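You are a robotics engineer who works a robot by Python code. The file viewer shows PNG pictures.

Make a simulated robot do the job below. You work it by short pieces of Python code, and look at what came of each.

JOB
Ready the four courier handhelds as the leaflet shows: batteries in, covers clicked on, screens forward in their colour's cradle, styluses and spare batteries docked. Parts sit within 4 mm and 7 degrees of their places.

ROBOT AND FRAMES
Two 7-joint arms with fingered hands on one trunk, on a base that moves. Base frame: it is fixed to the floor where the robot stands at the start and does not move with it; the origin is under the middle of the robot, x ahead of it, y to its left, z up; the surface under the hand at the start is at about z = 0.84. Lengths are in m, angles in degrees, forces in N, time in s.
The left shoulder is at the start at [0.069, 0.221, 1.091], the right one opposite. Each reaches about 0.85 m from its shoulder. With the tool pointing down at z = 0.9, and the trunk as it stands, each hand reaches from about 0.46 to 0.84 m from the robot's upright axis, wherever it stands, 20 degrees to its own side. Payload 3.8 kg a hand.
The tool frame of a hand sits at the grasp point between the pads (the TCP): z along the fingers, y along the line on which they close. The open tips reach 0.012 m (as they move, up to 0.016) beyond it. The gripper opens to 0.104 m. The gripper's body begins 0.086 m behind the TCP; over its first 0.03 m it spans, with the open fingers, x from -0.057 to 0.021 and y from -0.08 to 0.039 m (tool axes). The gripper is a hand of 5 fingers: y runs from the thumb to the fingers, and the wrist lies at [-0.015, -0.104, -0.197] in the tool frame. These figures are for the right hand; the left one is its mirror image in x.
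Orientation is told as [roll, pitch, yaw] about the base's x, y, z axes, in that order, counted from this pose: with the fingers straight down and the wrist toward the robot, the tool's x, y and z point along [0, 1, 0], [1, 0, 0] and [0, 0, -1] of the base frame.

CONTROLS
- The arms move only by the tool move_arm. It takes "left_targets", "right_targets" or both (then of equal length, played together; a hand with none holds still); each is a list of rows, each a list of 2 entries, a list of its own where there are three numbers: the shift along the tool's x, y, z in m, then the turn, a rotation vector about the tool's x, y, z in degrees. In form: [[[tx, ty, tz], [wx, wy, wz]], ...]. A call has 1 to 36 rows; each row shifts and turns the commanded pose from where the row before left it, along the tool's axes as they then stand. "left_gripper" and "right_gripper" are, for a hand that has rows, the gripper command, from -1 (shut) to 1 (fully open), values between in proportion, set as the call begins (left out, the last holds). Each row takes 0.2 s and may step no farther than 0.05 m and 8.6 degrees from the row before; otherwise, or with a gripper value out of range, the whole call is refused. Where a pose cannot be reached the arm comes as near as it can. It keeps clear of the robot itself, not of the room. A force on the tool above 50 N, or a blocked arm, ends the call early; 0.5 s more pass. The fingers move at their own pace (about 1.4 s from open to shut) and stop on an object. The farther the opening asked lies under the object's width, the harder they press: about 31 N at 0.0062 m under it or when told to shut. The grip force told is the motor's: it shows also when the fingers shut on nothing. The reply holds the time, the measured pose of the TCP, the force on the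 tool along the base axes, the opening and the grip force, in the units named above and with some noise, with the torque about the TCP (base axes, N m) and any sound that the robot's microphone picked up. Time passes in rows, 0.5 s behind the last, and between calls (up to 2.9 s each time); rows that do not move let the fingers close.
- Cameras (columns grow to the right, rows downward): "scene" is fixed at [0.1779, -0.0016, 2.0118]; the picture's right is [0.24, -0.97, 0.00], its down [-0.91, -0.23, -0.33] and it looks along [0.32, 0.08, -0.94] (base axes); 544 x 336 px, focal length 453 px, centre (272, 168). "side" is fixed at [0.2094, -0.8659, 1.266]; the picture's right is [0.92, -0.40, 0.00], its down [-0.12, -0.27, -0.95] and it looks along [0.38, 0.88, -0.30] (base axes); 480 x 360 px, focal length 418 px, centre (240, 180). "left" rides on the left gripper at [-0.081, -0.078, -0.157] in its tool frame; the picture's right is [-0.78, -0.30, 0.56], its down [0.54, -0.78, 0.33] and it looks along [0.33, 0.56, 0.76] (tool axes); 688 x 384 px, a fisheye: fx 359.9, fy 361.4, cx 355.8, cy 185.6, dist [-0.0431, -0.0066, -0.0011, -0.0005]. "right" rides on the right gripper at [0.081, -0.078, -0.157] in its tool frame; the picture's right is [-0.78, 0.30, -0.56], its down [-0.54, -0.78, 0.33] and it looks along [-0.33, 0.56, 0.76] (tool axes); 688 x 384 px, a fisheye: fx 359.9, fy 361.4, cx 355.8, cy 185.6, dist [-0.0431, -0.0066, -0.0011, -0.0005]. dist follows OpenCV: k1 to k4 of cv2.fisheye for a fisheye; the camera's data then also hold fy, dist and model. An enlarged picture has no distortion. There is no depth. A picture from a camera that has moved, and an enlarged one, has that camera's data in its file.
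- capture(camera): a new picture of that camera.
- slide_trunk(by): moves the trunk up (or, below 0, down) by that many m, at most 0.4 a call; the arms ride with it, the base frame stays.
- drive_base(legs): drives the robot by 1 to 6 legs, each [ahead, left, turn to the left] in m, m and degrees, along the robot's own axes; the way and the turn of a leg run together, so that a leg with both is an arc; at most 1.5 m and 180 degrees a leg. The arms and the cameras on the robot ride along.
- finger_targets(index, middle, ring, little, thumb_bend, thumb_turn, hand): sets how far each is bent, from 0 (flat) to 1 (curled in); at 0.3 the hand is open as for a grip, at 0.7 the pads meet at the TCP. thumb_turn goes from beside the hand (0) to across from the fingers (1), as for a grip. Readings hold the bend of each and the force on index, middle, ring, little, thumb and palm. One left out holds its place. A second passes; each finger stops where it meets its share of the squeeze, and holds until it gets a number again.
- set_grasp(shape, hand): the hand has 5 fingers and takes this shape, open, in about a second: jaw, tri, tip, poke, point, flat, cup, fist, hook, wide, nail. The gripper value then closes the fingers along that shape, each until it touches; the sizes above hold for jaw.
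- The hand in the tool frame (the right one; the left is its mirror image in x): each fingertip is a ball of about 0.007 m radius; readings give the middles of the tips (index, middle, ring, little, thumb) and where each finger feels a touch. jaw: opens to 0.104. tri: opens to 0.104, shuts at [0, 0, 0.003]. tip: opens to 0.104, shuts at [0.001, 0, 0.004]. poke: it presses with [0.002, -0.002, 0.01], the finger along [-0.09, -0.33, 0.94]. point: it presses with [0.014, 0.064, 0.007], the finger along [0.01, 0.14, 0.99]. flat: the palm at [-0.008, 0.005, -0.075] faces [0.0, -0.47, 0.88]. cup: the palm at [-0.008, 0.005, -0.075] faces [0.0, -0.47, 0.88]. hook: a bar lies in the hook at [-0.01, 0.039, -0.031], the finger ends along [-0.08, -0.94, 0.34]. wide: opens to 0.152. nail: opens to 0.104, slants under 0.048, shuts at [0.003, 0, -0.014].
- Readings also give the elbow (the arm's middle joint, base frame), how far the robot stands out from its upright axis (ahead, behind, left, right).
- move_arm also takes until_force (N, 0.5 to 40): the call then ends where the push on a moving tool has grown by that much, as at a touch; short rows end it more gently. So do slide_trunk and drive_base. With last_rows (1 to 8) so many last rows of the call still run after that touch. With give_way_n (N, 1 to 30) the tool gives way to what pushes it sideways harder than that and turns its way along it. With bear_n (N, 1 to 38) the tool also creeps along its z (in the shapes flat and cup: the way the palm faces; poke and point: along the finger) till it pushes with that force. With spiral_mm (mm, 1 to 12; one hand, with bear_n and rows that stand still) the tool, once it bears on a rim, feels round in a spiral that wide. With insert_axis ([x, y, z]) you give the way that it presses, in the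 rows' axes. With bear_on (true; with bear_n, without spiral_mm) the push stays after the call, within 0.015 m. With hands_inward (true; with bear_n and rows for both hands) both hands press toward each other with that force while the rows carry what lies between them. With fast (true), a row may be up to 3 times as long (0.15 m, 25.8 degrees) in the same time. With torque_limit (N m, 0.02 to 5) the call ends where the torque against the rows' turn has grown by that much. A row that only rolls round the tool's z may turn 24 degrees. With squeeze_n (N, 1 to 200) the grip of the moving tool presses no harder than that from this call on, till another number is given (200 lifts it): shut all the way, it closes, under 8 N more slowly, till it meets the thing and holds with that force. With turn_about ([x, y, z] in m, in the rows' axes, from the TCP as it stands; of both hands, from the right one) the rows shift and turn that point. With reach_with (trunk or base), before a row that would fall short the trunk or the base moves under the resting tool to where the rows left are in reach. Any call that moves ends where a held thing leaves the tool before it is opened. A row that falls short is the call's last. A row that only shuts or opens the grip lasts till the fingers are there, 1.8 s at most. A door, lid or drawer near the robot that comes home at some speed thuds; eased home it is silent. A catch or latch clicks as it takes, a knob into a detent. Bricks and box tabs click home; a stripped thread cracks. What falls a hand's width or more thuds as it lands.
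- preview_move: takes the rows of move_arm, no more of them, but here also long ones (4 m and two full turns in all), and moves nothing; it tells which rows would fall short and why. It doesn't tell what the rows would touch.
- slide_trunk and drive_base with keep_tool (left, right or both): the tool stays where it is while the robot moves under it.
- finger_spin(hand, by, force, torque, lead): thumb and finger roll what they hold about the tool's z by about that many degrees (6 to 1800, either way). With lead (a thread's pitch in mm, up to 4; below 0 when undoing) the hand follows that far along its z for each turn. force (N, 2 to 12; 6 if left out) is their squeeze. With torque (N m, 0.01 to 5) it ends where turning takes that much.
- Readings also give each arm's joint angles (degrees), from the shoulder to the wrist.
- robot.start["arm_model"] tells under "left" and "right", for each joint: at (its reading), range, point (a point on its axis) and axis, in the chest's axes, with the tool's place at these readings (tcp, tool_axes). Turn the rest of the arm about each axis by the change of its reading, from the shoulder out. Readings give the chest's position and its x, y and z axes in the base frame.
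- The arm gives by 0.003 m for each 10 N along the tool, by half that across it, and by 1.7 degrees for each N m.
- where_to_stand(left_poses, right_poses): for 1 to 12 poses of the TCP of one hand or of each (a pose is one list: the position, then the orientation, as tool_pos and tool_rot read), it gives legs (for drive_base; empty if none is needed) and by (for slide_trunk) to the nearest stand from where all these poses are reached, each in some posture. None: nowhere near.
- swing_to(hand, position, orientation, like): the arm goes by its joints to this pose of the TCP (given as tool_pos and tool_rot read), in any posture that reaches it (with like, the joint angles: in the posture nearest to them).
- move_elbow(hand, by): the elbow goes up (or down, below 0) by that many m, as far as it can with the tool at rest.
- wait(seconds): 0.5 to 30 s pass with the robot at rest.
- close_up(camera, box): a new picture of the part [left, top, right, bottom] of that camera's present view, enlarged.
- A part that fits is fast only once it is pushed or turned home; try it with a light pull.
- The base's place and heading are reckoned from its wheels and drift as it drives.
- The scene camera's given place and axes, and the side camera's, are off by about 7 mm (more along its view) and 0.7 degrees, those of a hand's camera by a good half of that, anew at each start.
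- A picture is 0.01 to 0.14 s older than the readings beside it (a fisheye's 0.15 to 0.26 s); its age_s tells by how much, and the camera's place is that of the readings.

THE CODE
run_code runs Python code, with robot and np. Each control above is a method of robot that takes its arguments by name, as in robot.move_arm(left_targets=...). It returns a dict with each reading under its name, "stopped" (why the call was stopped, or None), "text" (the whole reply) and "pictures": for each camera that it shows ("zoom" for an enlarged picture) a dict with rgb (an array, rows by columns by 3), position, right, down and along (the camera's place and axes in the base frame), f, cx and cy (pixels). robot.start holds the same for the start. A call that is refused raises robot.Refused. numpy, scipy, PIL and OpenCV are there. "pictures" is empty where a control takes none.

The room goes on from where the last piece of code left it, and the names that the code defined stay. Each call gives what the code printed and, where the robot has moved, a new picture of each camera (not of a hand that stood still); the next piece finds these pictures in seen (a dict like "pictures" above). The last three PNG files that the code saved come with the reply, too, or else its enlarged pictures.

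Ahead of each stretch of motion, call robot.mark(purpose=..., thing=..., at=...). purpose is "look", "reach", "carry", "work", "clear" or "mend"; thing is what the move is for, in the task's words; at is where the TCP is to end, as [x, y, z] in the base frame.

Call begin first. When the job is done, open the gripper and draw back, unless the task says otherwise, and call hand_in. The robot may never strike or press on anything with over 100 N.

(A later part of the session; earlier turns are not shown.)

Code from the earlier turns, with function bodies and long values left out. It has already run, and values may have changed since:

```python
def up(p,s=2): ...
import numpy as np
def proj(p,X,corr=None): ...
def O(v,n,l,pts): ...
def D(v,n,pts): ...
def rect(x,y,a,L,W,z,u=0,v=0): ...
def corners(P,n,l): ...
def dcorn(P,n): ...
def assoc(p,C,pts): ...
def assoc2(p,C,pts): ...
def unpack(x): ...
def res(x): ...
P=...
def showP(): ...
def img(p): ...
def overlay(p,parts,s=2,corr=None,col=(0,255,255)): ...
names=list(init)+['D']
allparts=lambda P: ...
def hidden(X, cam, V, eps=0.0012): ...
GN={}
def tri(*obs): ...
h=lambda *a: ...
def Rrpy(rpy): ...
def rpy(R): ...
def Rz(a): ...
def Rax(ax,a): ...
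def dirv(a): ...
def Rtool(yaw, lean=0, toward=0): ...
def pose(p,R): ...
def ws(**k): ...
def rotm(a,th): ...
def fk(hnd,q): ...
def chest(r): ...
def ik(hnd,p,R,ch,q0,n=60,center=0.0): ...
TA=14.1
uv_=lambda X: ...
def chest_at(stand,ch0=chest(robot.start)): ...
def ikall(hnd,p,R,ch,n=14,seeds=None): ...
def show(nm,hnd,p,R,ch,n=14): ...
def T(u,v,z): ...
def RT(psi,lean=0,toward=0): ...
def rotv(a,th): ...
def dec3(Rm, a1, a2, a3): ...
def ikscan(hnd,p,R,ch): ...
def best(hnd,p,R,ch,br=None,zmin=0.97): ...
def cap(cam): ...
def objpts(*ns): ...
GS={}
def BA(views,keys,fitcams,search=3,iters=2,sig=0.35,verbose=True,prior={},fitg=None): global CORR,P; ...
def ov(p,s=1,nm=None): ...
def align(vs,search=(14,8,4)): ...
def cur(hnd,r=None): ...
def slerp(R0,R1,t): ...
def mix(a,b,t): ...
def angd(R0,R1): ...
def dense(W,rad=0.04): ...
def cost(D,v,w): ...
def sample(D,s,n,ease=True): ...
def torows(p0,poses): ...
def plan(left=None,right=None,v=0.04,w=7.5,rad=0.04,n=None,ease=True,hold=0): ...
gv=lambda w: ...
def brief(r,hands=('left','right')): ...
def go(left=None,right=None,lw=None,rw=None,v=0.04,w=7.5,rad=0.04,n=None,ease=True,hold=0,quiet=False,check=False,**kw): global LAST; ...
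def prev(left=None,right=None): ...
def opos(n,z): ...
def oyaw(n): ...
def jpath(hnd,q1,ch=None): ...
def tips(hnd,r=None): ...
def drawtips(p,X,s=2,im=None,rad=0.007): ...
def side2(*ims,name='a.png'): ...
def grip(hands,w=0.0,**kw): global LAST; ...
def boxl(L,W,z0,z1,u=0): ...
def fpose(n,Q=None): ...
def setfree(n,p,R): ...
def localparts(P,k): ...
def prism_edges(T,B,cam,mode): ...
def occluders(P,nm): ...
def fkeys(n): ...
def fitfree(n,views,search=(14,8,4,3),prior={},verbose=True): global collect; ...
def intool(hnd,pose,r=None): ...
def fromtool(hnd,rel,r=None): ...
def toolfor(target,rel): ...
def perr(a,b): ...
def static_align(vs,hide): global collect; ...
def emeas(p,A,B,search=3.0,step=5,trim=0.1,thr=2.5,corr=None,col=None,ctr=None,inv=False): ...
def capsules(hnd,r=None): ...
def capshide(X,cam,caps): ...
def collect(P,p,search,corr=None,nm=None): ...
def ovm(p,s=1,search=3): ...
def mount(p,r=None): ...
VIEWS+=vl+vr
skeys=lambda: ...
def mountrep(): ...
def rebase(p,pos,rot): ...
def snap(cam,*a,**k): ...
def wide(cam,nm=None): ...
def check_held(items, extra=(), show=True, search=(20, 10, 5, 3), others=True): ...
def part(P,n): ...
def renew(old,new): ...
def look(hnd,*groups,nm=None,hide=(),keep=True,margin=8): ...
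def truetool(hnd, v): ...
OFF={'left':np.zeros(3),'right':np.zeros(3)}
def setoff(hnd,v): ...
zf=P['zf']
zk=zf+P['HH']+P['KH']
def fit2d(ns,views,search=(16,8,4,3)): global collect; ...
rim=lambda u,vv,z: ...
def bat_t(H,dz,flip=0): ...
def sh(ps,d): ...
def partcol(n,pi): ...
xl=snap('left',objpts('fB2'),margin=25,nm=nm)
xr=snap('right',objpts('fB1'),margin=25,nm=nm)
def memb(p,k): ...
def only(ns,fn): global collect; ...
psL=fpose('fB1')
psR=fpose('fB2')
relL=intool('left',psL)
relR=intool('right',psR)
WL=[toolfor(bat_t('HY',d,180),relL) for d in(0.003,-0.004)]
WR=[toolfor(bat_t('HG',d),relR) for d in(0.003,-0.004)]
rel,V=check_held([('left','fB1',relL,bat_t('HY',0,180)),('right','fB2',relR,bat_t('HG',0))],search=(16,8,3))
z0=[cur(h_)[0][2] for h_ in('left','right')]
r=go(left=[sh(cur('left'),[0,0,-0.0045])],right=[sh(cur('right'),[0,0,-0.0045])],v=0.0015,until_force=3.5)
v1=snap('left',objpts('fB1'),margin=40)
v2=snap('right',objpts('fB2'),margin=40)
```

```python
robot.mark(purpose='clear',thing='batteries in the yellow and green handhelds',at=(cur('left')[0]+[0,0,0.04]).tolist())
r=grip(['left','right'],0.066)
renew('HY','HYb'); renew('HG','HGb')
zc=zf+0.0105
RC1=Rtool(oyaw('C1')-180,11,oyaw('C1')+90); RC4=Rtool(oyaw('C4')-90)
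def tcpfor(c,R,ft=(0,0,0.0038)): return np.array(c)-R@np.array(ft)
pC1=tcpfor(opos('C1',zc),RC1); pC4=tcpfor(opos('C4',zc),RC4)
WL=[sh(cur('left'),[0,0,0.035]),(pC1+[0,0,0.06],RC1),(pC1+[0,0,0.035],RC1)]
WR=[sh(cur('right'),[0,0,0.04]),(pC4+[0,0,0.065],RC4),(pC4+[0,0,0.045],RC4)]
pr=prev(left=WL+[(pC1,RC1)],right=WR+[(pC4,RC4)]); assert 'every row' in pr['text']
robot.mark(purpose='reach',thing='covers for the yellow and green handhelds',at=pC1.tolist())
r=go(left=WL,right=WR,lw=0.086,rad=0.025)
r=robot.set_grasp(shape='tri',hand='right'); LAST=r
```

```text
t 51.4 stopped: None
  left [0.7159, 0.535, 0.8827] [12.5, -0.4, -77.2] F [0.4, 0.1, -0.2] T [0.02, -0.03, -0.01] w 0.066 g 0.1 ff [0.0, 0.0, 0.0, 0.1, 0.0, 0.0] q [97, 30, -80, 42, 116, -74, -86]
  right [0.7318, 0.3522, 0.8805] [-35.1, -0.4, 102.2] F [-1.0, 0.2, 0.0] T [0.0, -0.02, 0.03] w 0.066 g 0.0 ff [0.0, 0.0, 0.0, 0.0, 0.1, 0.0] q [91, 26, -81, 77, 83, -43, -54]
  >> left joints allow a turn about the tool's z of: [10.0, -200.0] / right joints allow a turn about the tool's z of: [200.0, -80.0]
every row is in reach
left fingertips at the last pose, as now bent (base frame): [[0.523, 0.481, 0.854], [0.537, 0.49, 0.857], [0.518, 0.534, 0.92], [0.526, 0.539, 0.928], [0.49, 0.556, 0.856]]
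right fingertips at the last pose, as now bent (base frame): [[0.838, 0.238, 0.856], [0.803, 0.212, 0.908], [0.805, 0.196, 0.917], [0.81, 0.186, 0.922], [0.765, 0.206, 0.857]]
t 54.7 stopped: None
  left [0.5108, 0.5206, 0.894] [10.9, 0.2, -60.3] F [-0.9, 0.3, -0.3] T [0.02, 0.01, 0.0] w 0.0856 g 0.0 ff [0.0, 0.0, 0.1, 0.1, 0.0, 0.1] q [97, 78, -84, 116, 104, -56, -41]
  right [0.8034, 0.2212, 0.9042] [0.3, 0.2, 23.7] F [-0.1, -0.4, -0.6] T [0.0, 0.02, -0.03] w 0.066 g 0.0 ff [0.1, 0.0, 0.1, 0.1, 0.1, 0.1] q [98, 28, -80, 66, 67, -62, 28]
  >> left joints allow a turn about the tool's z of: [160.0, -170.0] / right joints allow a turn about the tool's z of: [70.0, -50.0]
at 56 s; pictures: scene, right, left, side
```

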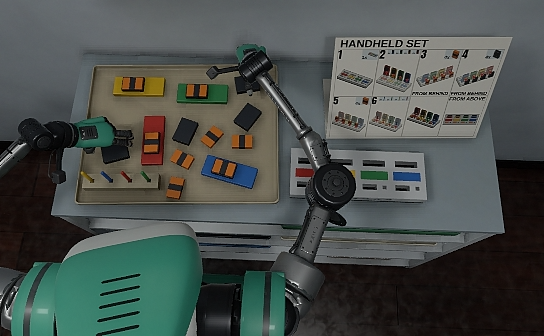

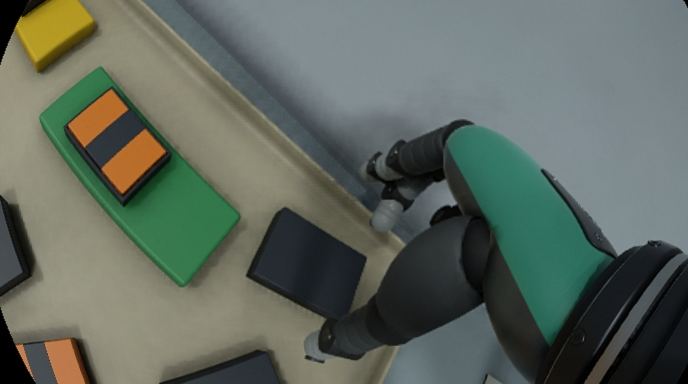

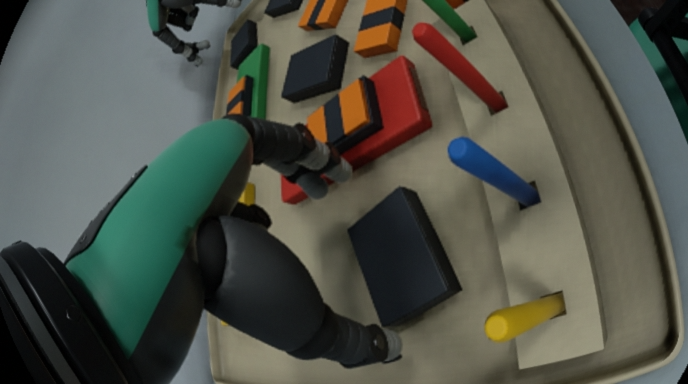

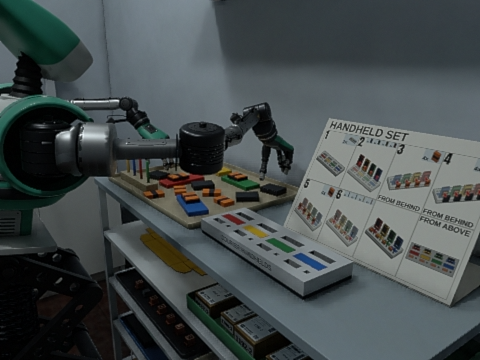

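```python
vl=look('left',('C1',),('HRb','C2'),margin=20); setoff('left',vl[0])
vr=look('right',('C4','HGb'),margin=8); setoff('right',vr[0])
vs=[snap('scene',objpts('HYb'),minsz=80),snap('scene',objpts('HGb'),minsz=80)]; VIEWS+=vs
fit2d(['HYb','HGb'],vs+vr,search=(4,3)); print(uv_(opos('HY',0)),uv_(opos('HG',0)))
side2(ovm(vl[0]),ovm(vr[0]))
robot.mark(purpose='reach',thing='covers for the yellow and green handhelds',at=pC1.tolist())
r=go(left=[(pC1-OFF['left']+[0,0,0.02],RC1),(pC1-OFF['left'],RC1)],right=[(pC4-OFF['right']+[0,0,0.025],RC4),(pC4-OFF['right'],RC4)],rw=0.066,v=0.012,rad=0.01)
r=grip(['left','right'],0,squeeze_n=20)
print(r['left_fingertips'],r['right_fingertips'],r.get('left_touch'),r.get('right_touch'))
```

```text
it 2 n 821 median px 0.276 inl 0.81
('left', 55.6) [-0.5474  0.5389  0.6541] [ 0.0487  0.0952 -0.0601]
left offset mm [ 0.7  0.2 -0.4] deg [-0.06  0.1  -0.01]
it 2 n 655 median px 0.290 inl 0.79
('right', 55.6) [-2.7406  0.4234  0.3437] [ 0.259   0.6183 -0.0792]
right offset mm [ 0.2  0.7 -0.6] deg [-0.21 -0.64 -0.  ]
it 1 n 550 median px 0.451 inl 0.72
HYb uv [0.8252 0.3457] psi 88.45
HGb uv [0.8006 0.1617] psi 88.16
[[0.8248 0.3453 0.    ]] [[0.8006 0.1616 0.    ]]
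t 57.3 stopped: None
  left [0.5072, 0.5192, 0.8606] [10.9, 0.2, -60.3] F [0.1, 0.0, 0.3] T [0.02, 0.0, 0.0] w 0.0856 g 0.0 ff [0.0, 0.1, 0.1, 0.0, 0.0, 0.0] q [94, 78, -86, 117, 101, -51, -42]
  right [0.8024, 0.2224, 0.8617] [0.1, -0.3, 23.2] F [0.7, 0.2, 0.2] T [0.0, 0.01, 0.0] w 0.0659 g 0.0 ff [0.0, 0.0, 0.1, 0.1, 0.0, 0.1] q [94, 28, -81, 66, 64, -58, 30]
  >> left joints allow a turn about the tool's z of: [160.0, -170.0] / right joints allow a turn about the tool's z of: [70.0, -50.0]
t 59.2 stopped: None
  left [0.5072, 0.5192, 0.8608] [10.9, 0.2, -60.3] F [-0.3, 0.7, -1.2] T [0.02, -0.02, -0.01] w 0.0593 g 19.7 ff [9.7, 10.1, 0.0, 0.1, 20.0, 0.0] q [94, 78, -86, 117, 101, -51, -42]
  right [0.8024, 0.2222, 0.8618] [0.1, -0.3, 23.2] F [-0.5, 0.5, 0.6] T [-0.01, -0.03, 0.0] w 0.0409 g 19.6 ff [9.0, 9.5, 0.0, 0.1, 18.6, 0.0] q [94, 28, -81, 66, 64, -58, 30]
  >> left joints allow a turn about the tool's z of: [160.0, -170.0] / right joints allow a turn about the tool's z of: [70.0, -50.0]
[[-0.0091, 0.0383, 0.0034], [0.0086, 0.0378, 0.0045], [0.0246, -0.0069, -0.0625], [0.0356, -0.0076, -0.069], [-0.0002, -0.0389, 0.0031]] [[0.008, 0.0282, 0.0042], [-0.0089, 0.0276, 0.0034], [-0.0243, -0.0065, -0.0612], [-0.0359, -0.0079, -0.0671], [0.0001, -0.0301, 0.0034]] [[-0.0093, 0.0336, 0.0044], [0.0089, 0.0336, 0.004], None, None, [-0.0007, -0.035, 0.0031]] [[0.0086, 0.0232, 0.0034], [-0.0089, 0.0239, 0.0045], None, None, [0.0001, -0.0258, 0.0033]]
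at 59 s; pictures: scene, right, left, side, a.png
```

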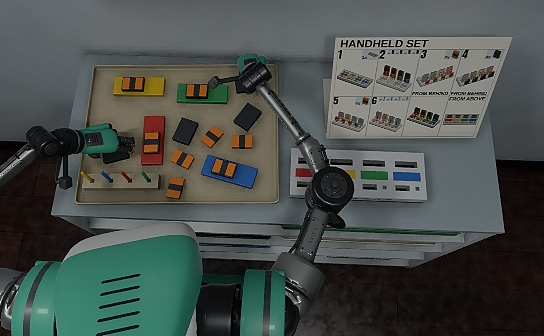

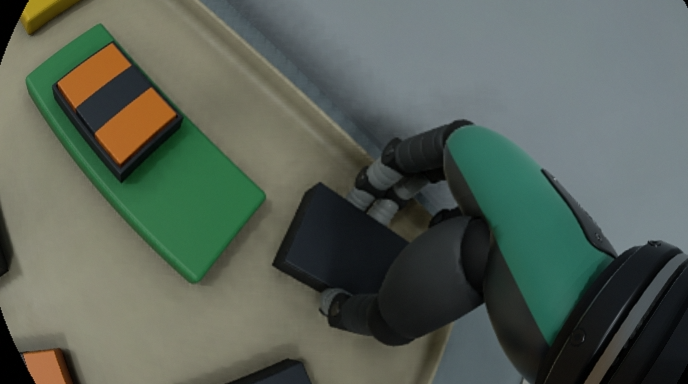

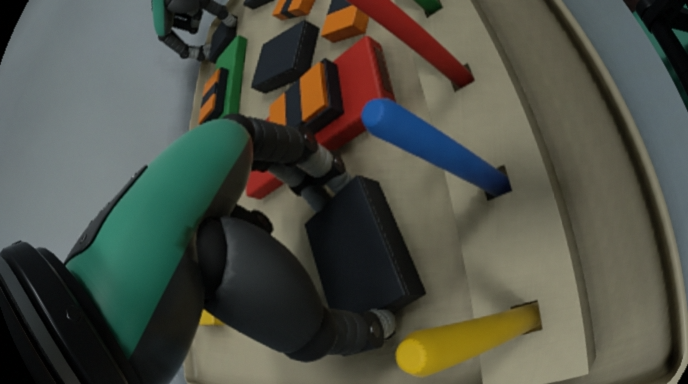

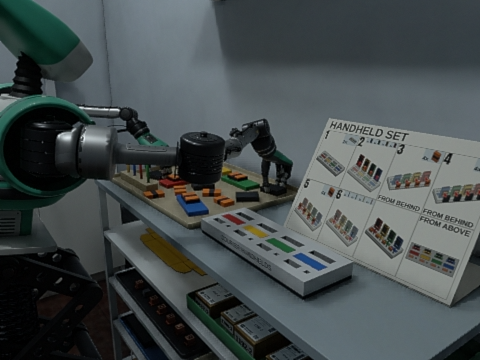

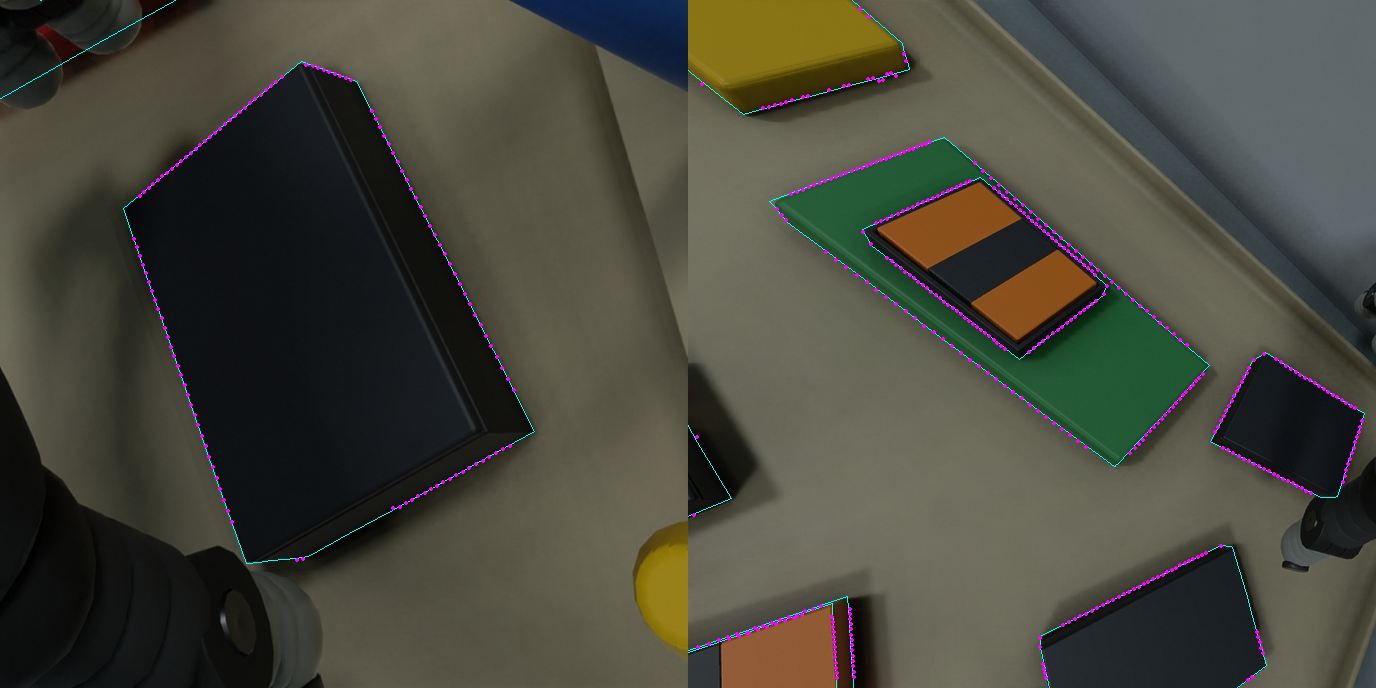

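```python
def grasp_rel(hnd,n,zc_,others):
    renew(n,n+'g'); g=n+'g'
    vv=look(hnd,(g,),*others,hide=[g],keep=False,margin=25); setoff(hnd,vv[0])
    fit2d([g],vv[:1],search=(12,6,3)); print('  was',uv_(opos(n,0))[0,:2],round(oyaw(n)-TA,2))
    tp,tR=truetool(hnd,vv[0]); im=ovm(vv[0]); names.remove(g)
    return (tR.T@(opos(g,zc_)-tp),tR.T@Rz(oyaw(g))),im
relL,i1=grasp_rel('left','C1',zf+P['CH']/2,[('HRb','C2')]); relR,i2=grasp_rel('right','C4',zf+P['CH']/2,[('HGb',)]); side2(i1,i2)
zb=zf+P['HH']+P['BH']
def cov_t(H,dz,flip=0): return opos(H,zb+P['CH']/2+dz),Rz(oyaw(H)+flip)
tl=sh(toolfor(cov_t('HYb',0.004),relL),-OFF['left']); tr=sh(toolfor(cov_t('HGb',0.004),relR),-OFF['right'])
pl,Rl=cur('left'); pr_,Rr=cur('right')
WL=[(np.r_[pl[:2],tl[0][2]+0.012],Rl),sh(tl,[0,0,0.012]),tl]; WR=[(np.r_[pr_[:2],tr[0][2]+0.012],Rr),sh(tr,[0,0,0.012]),tr]
pr=prev(left=WL,right=WR); print(rpy(tl[1]),rpy(tr[1]))
assert 'every row' in pr['text']
robot.mark(purpose='carry',thing='covers onto the yellow and green handhelds',at=tl[0].tolist())
r=go(left=WL,right=WR,v=0.03,rad=0.015)
```

```text
it 2 n 530 median px 0.277 inl 0.77
('left', 59.2) [-1.3667  0.7811  0.686 ] [ 0.0484  0.1798 -0.1166]
left offset mm [ 1.1  0.5 -0.1] deg [-0.09  0.2   0.01]
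it 2 n 77 median px 0.322 inl 0.86
C1g uv [0.6211 0.3804] psi 105.39
  was [0.6217 0.3802] 105.63
it 2 n 437 median px 0.385 inl 0.70
('right', 59.2) [-4.0303  1.1647  1.4619] [0.4297 0.9093 0.2095]
right offset mm [ 0.6  0.7 -1.8] deg [-0.07 -1.   -0.23]
it 2 n 55 median px 0.179 inl 0.93
C4g uv [0.8335 0.0205] psi 98.5
  was [0.832  0.0196] 99.41
every row is in reach
left fingertips at the last pose, as now bent (base frame): [[0.715, 0.497, 0.89], [0.731, 0.501, 0.893], [0.725, 0.545, 0.961], [0.734, 0.548, 0.969], [0.706, 0.575, 0.893]]
right fingertips at the last pose, as now bent (base frame): [[0.761, 0.365, 0.89], [0.764, 0.348, 0.89], [0.733, 0.325, 0.955], [0.734, 0.315, 0.961], [0.706, 0.344, 0.89]]
[ 10.6813   0.2193 -77.2286] [-0.3587 -1.1909 12.6412]
t 61.9 stopped: None
  left [0.7136, 0.5362, 0.894] [11.0, -0.2, -76.9] F [-0.6, 0.7, -1.1] T [-0.02, 0.01, -0.01] w 0.0595 g 19.8 ff [10.1, 9.6, 0.1, 0.1, 19.8, 0.1] q [98, 29, -78, 41, 115, -77, -84]
  right [0.7349, 0.3515, 0.8952] [-0.5, -0.8, 12.7] F [-0.3, -0.2, -0.1] T [0.01, 0.0, -0.03] w 0.0409 g 19.8 ff [9.0, 9.5, 0.0, 0.0, 18.4, 0.1] q [99, 12, -85, 68, 54, -72, 59]
  >> left joints allow a turn about the tool's z of: [10.0, -200.0] / right joints allow a turn about the tool's z of: [50.0, -80.0]
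at 62 s; pictures: scene, right, left, side, a.png
```

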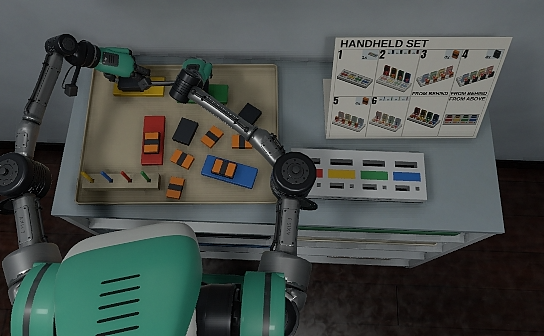

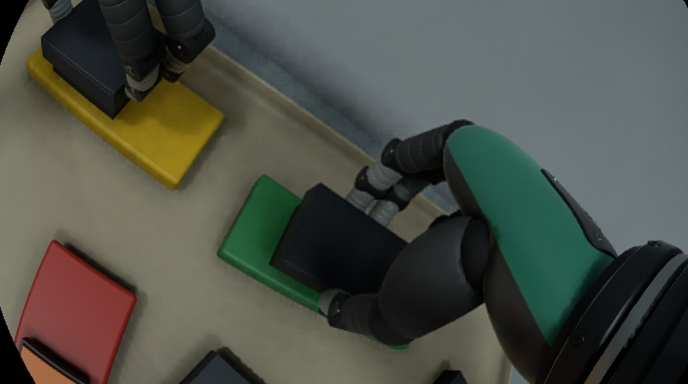

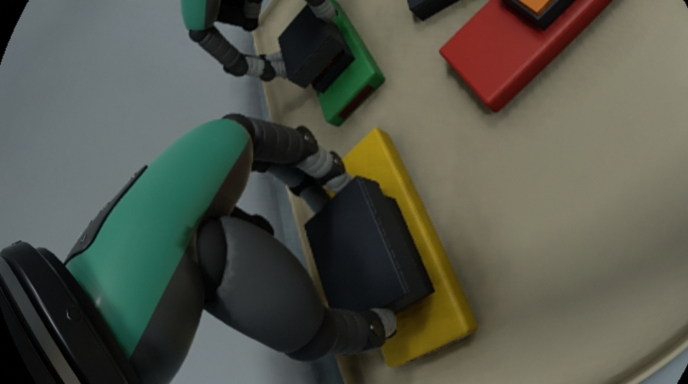

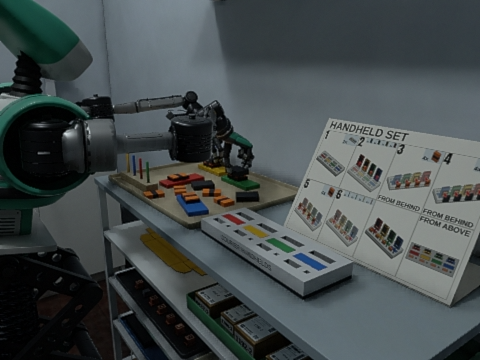

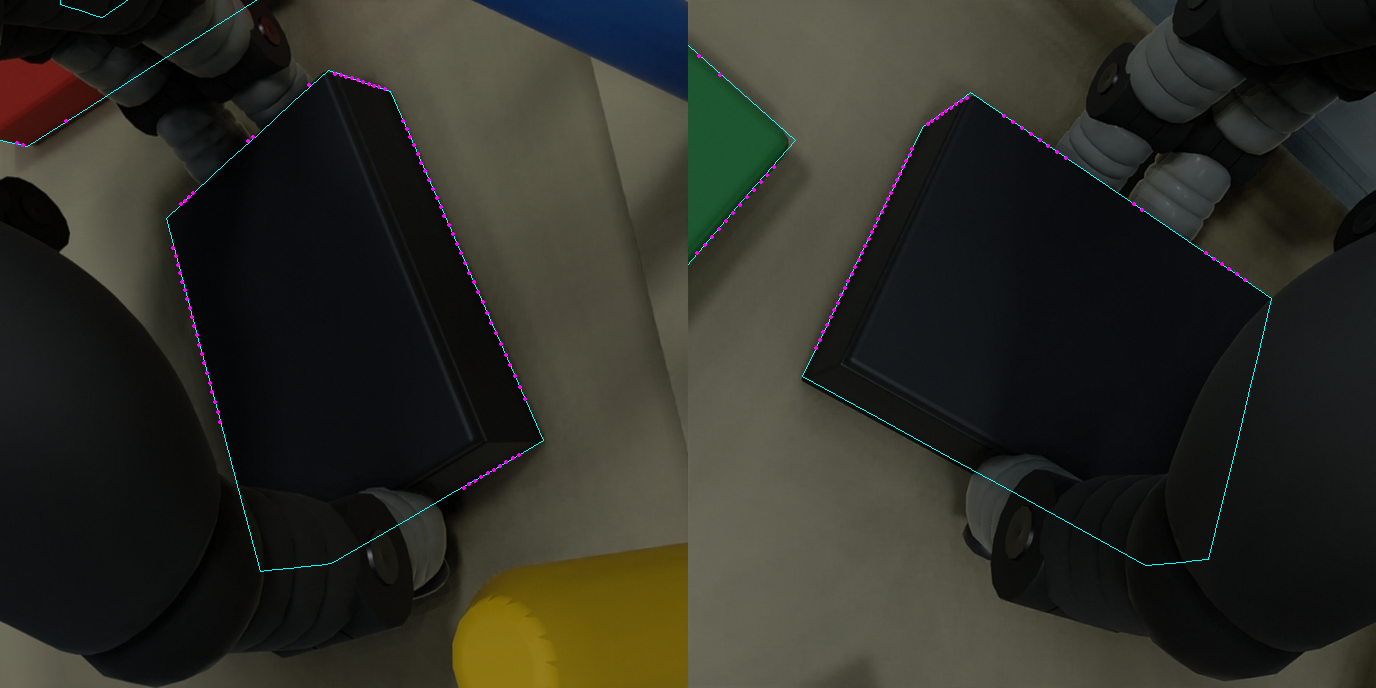

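```python
import io,contextlib
def quiet(fn):
    with contextlib.redirect_stdout(io.StringIO()): return fn()
def check2(items,cross=True,search=(10,5,3),statics=None,margin=40):
    # items: (hand, free name, pose in the vision tool frame, target pose, names near the target)
    fn=[i[1] for i in items]; nm=names+fn; V={}; out={}
    for hnd,n,rel,tg,near in items: setfree(n,*fromtool(hnd,rel))
    for hnd in ('left','right'):
        own=[i for i in items if i[0]==hnd]; oth=[i for i in items if i[0]!=hnd]
        if not own and not cross: continue
        w=wide(hnd,nm); quiet(lambda:static_align([w],fn)); vv=[w]
        if own:
            V[hnd]=snap(hnd,objpts(own[0][1]),margin=margin,nm=nm); vv+=[V[hnd]]+[snap(hnd,objpts(*g),margin=6,nm=nm) for g in own[0][4]]
        if oth and cross:
            c=proj(w,objpts(oth[0][1])).mean(0)
            if 15<c[0]<673 and 15<c[1]<369 and (fpose(oth[0][1])[0]-w['position'])@w['along']>0.05: V[hnd+'x']=snap(hnd,objpts(oth[0][1]),margin=25,nm=nm); vv.append(V[hnd+'x'])
        quiet(lambda:static_align(vv,fn)); setoff(hnd,w); V[hnd+'w']=w
    ims=[]; ims2=[]
    for hnd,n,rel,tg,near in items:
        tp,tR=truetool(hnd,V[hnd]); setfree(n,tp+tR@rel[0],tR@rel[1]); e=perr(fpose(n),tg); print(hnd,n,'carried: off mm',e[0].round(2),'deg',e[1].round(2))
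        o='left' if hnd=='right' else 'right'; s=snap('scene',objpts(n),nm=nm,minsz=56); vv=[V[hnd],s]+([V[o+'x']] if o+'x' in V else []); V[hnd+'s']=s
        pri={n+k:(P[n+k],0.0007) for k in 'xyz'}; pri.update({n+k:(0,0.012) for k in('pa','qa','a')})
        ps=fitfree(n,vv,search=search,prior=pri,verbose=False); e=perr(ps,tg); print(hnd,n,'fitted:  off mm',e[0].round(2),'deg',e[1].round(2)); out[hnd]=intool(hnd,ps)
        ims.append(ovm(V[hnd])); ims2+=[ovm(x) for x in vv[2:]] 
    side2(*ims)
    if ims2: side2(*ims2,name='b.png')
    side2(*[ovm(V[i[0]+'s']) for i in items],name='c.png')
    return out,V
rel,V=check2([('left','fC1',relL,cov_t('HYb',0),[('HYb',)]),('right','fC4',relR,cov_t('HGb',0),[('HGb',)])])
```

```text
left offset mm [-0.4 -0.6  1. ] deg [ 0.31 -0.34  0.02]
right offset mm [ 0.7  0.  -1. ] deg [-0.19 -0.26 -0.1 ]
left fC1 carried: off mm [-1.42 -0.56  4.88] deg [-0.03 -0.74  0.35]
left fC1 fitted:  off mm [-1.58 -0.47  5.08] deg [-0.43 -1.38  1.  ]
right fC4 carried: off mm [-1.22 -0.5   4.73] deg [-0.41  0.09 -0.04]
right fC4 fitted:  off mm [-3.18  1.01  6.06] deg [ 0.54 -1.23 -0.15]
at 62 s; pictures: a.png, b.png, c.png
```

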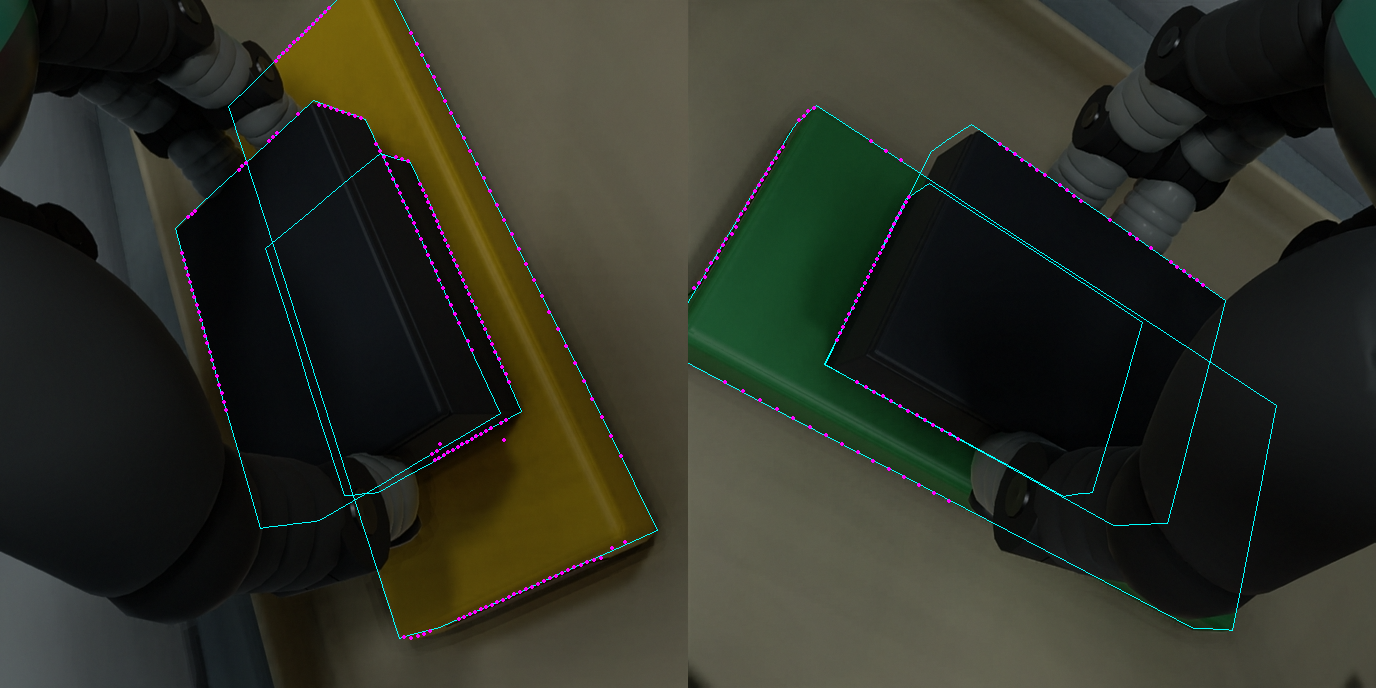

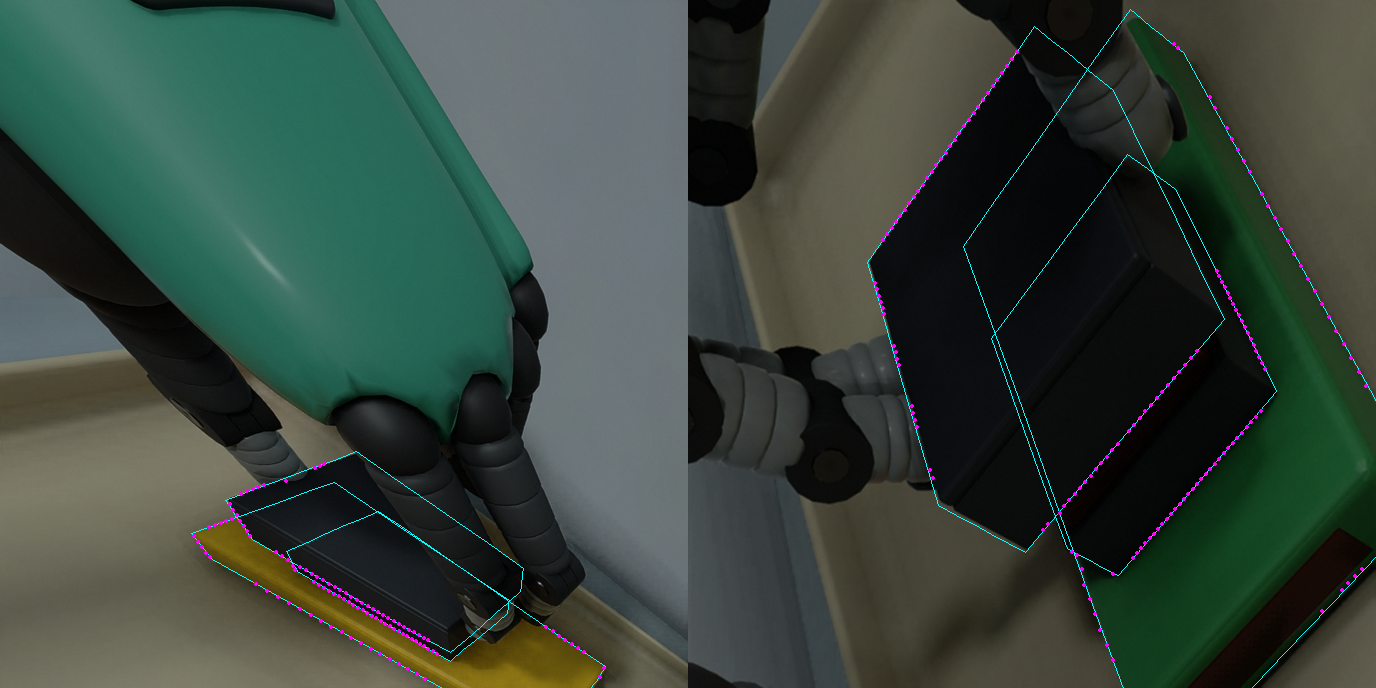

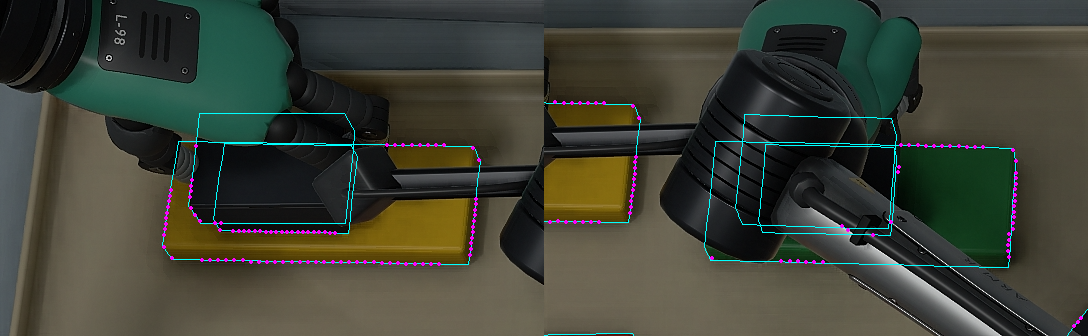

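```python
ims=[]
for hnd,n,rl,tg in(('left','fC1',relL,cov_t('HYb',0)),('right','fC4',relR,cov_t('HGb',0))):
    tp,tR=truetool(hnd,V[hnd]); setfree(n,tp+tR@rl[0],tR@rl[1]); o='left' if hnd=='right' else 'right'
    pri={n+k:(P[n+k],0.0005) for k in 'xyz'}; pri.update({n+k:(0,0.008) for k in('pa','qa','a')})
    ps=fitfree(n,[V[hnd],V[o+'x']],search=(3,3),prior=pri); e=perr(ps,tg); print(hnd,e[0].round(2),e[1].round(2)); rel[hnd]=intool(hnd,ps)
side2(ovm(V['right']),ovm(V['leftx']))
```

```text
it 1 n 113 median px 0.235 inl 0.81
left [-1.63 -0.48  5.17] [-0.43 -1.22  0.99]
it 1 n 114 median px 0.124 inl 0.86
right [-2.32 -0.76  5.01] [ 0.18 -1.36 -0.08]
at 62 s; pictures: a.png
```

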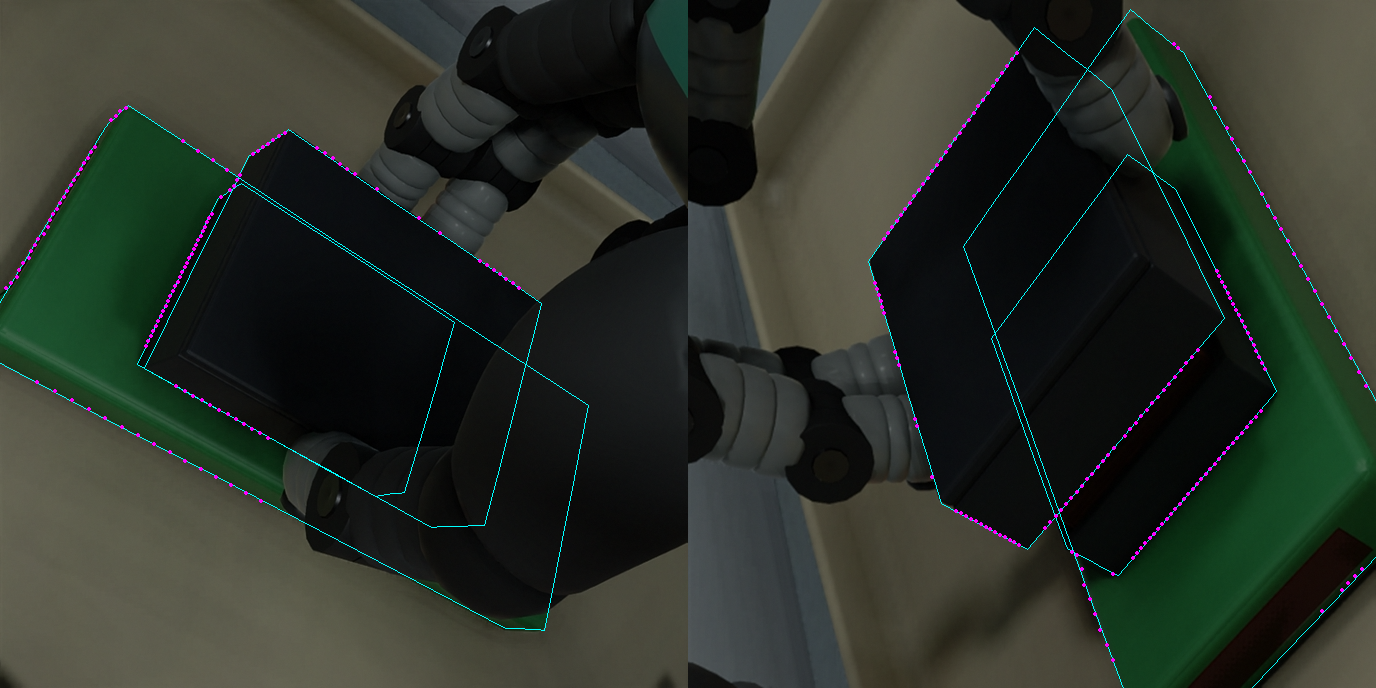

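```python
rL,rR=rel['left'],rel['right']
WL=[toolfor(cov_t('HYb',d),rL) for d in(0.0035,-0.0135)]; WR=[toolfor(cov_t('HGb',d),rR) for d in(0.0035,-0.0135)]
robot.mark(purpose='carry',thing='covers onto the yellow and green handhelds',at=WL[-1][0].tolist())
r=go(left=WL,right=WR,v=0.002,rad=0.001,until_force=4)
def cdepth(hnd,rl): return round((fromtool(hnd,rl)[0][2]-P['CH']/2-zb)*1000,1)
print('cover bottom vs battery top',cdepth('left',rL),cdepth('right',rR))
```

```text
t 64.2 stopped: stopped in row 9 (left hand): the force on the tool changed by as much as was asked; the commanded pose now lies on the row's line, as far along as the tool got
  left [0.7167, 0.5362, 0.887] [9.9, 0.6, -77.8] F [0.8, 0.8, 3.1] T [-0.1, 0.02, 0.0] w 0.0595 g 20.0 ff [10.0, 9.8, 0.1, 0.0, 20.1, 0.1] q [98, 25, -78, 34, 114, -79, -88]
  right [0.7379, 0.3508, 0.8814] [-0.6, 0.1, 12.8] F [0.1, 0.6, -0.1] T [0.0, -0.01, 0.02] w 0.0402 g 20.1 ff [9.6, 10.3, 0.1, 0.0, 20.1, 0.0] q [98, 11, -85, 66, 54, -71, 58]
  >> left joints allow a turn about the tool's z of: [0.0, -190.0] / right joints allow a turn about the tool's z of: [50.0, -70.0] / stopped in row 9 (left hand): the force on the tool changed by as much as was asked; the commanded pose now lies on the row's line, as far along as the tool got
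cover bottom vs battery top -1.9 -8.8
at 64 s; pictures: scene, right, left, side
```

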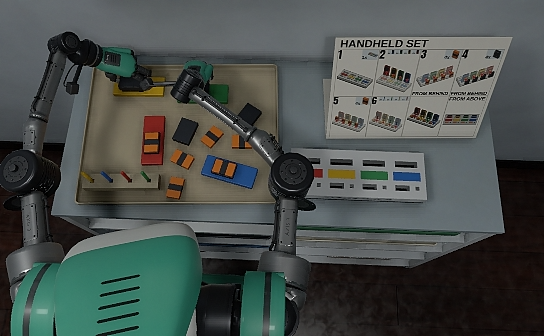

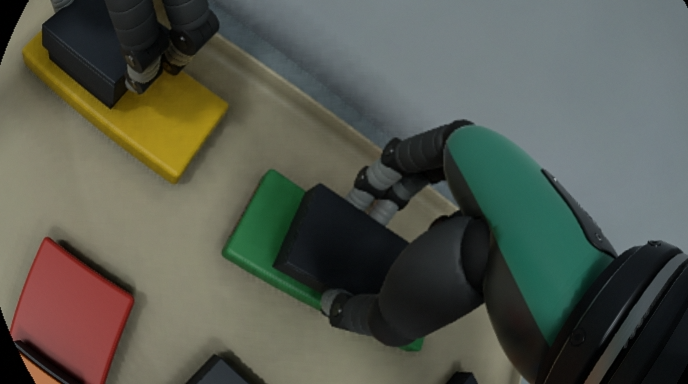

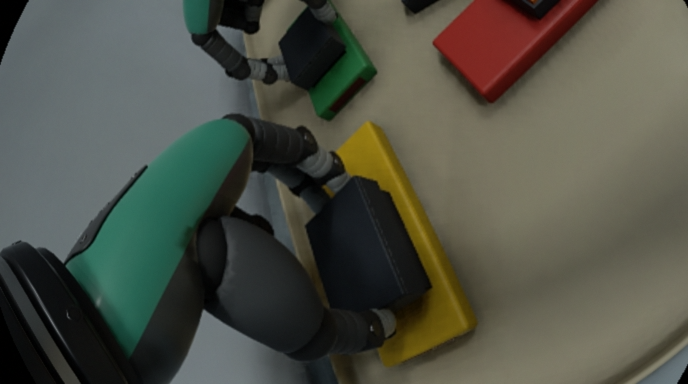

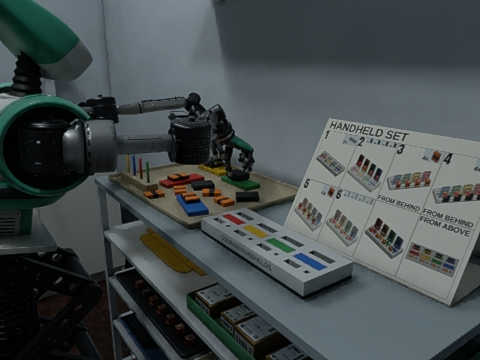

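```python
def vrel(hnd,n,V):
    tp,tR=truetool(hnd,V[hnd]); ps=fpose(n); return tR.T@(ps[0]-tp),tR.T@ps[1]
rel,V=check2([('left','fC1',relL,cov_t('HYb',0),[('HYb',)]),('right','fC4',relR,cov_t('HGb',0),[('HGb',)])],search=(3,3))
```

```text
left offset mm [-1.2 -0.6  1.9] deg [ 1.73 -0.95  0.41]
right offset mm [-0.5  2.4 -0.3] deg [-0.63 -0.39 -0.37]
left fC1 carried: off mm [ 0.84 -0.35 -1.27] deg [ 1.94 -0.09 -0.14]
left fC1 fitted:  off mm [ 1.04 -0.25 -1.52] deg [0.78 1.15 0.09]
right fC4 carried: off mm [ 0.49  1.13 -8.39] deg [-1.14  0.82 -0.22]
right fC4 fitted:  off mm [-0.65  0.95 -7.1 ] deg [-0.27  0.55  0.63]
at 64 s; pictures: a.png, b.png, c.png
```

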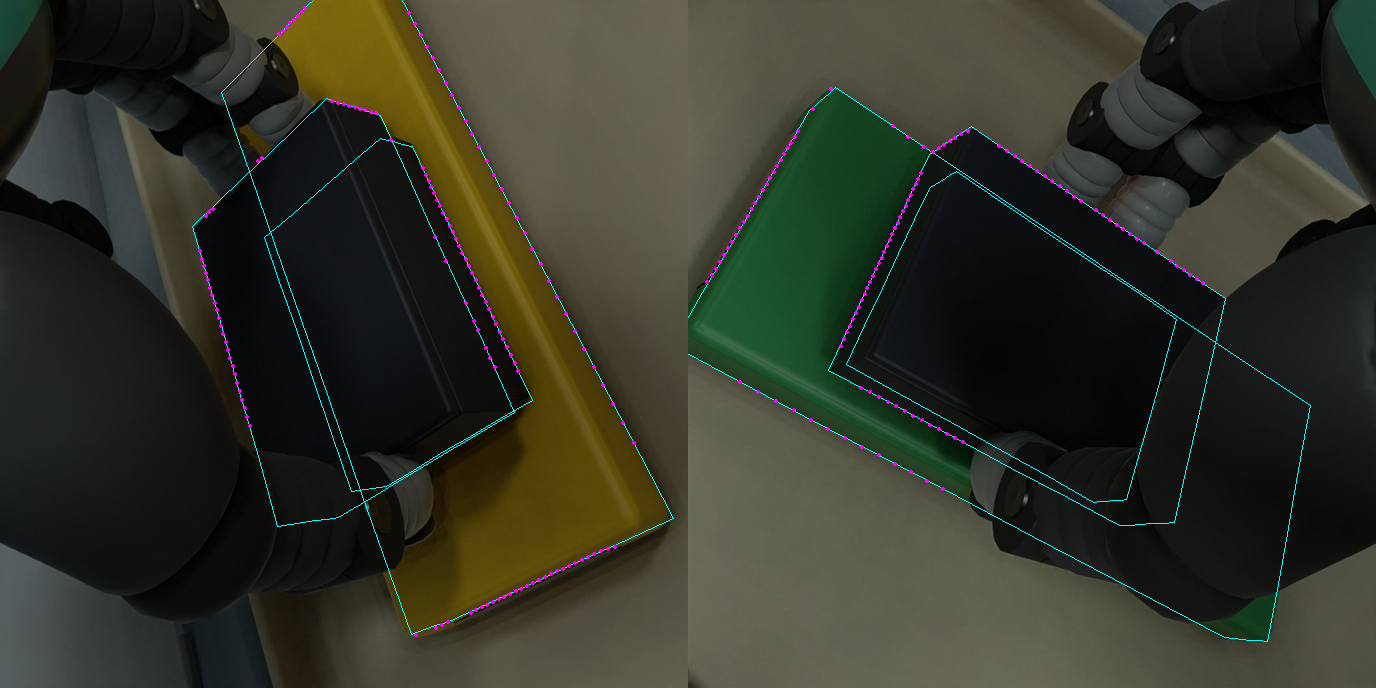

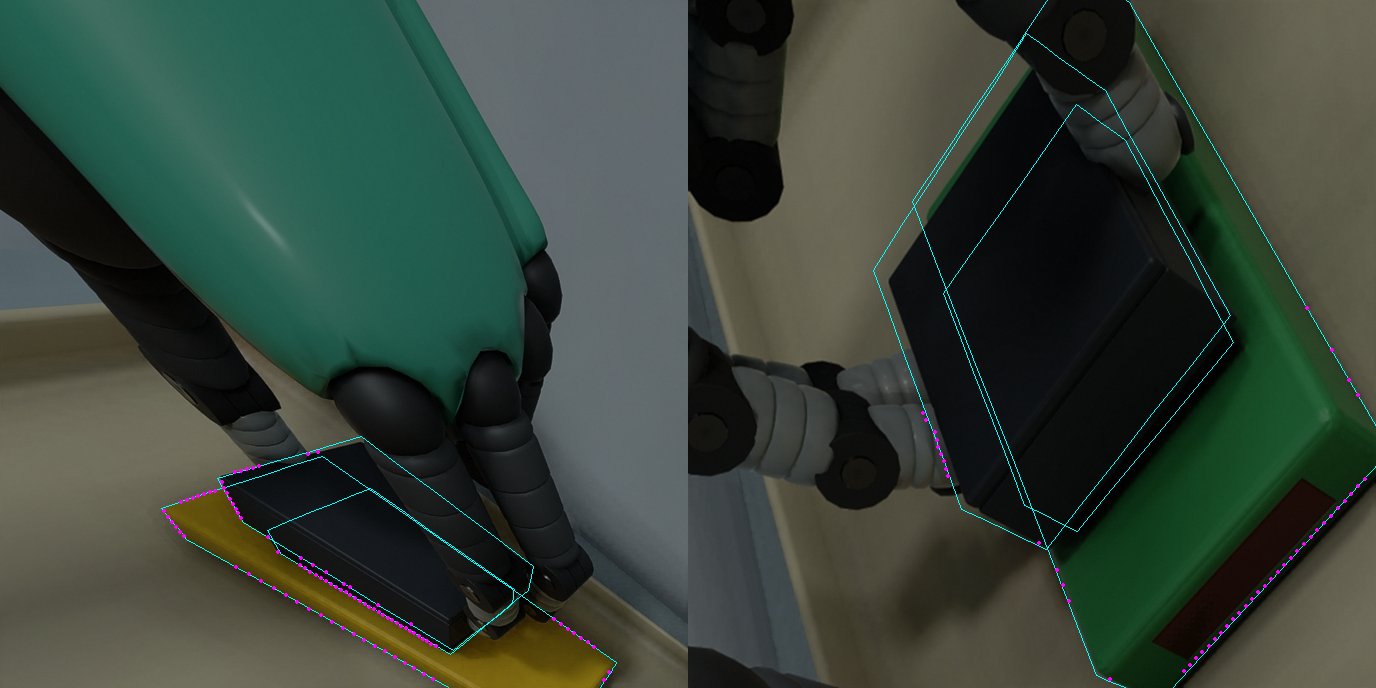

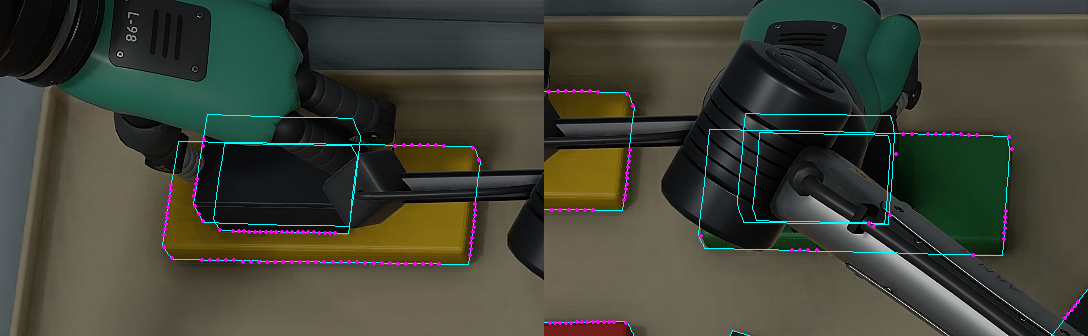

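```python
def align(vs,search=(14,8,4)):
    g=vs[0]['grp']; old=GS.get(g,3); GS[g]=np.array([12,12,12,4,4,4.]); BA(vs,[],[],search=search,iters=len(search),fitg=True); GS[g]=old; print(g,GN[g][:3]*1000,np.degrees(GN[g][3:]))
def static_align(vs,hide,search=None):
    global collect
    c0=collect
    def c1(P,p,search,corr=None,nm=None): return c0(P,p,search if p.get('model') or search<4 else search*1.5,corr,nm=[m for m in p['names'] if m not in hide])
    collect=c1
    try: align(vs,search or ((8,5,3) if len(vs)==1 else (8,5,3,3)))
    finally: collect=c0
for h_ in('left','right'): GN.pop((h_,float(LAST['clock'])),None)
rel,V=check2([('left','fC1',relL,cov_t('HYb',0),[('HYb',),('HRb',)]),('right','fC4',relR,cov_t('HGb',0),[('HGb',),('HRb','C2')])],search=(3,3))
side2(ovm(V['leftw']),ovm(V['rightw']),name='c.png')
```

```text
left offset mm [ 0.1  0.6 -0.4] deg [-0.03 -0.14 -0.06]
right offset mm [ 0.9  1.  -1.7] deg [-0.09  0.3  -0.  ]
left fC1 carried: off mm [ 2.1   0.59 -3.57] deg [ 0.17  0.71 -0.63]
left fC1 fitted:  off mm [ 2.03  0.85 -3.52] deg [-0.63  2.21 -0.17]
right fC4 carried: off mm [ 1.87 -0.17 -9.76] deg [-0.61  1.51  0.15]
right fC4 fitted:  off mm [ 0.9  -0.41 -8.69] deg [0.17 1.13 1.  ]
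at 64 s; pictures: a.png, b.png, c.png
```

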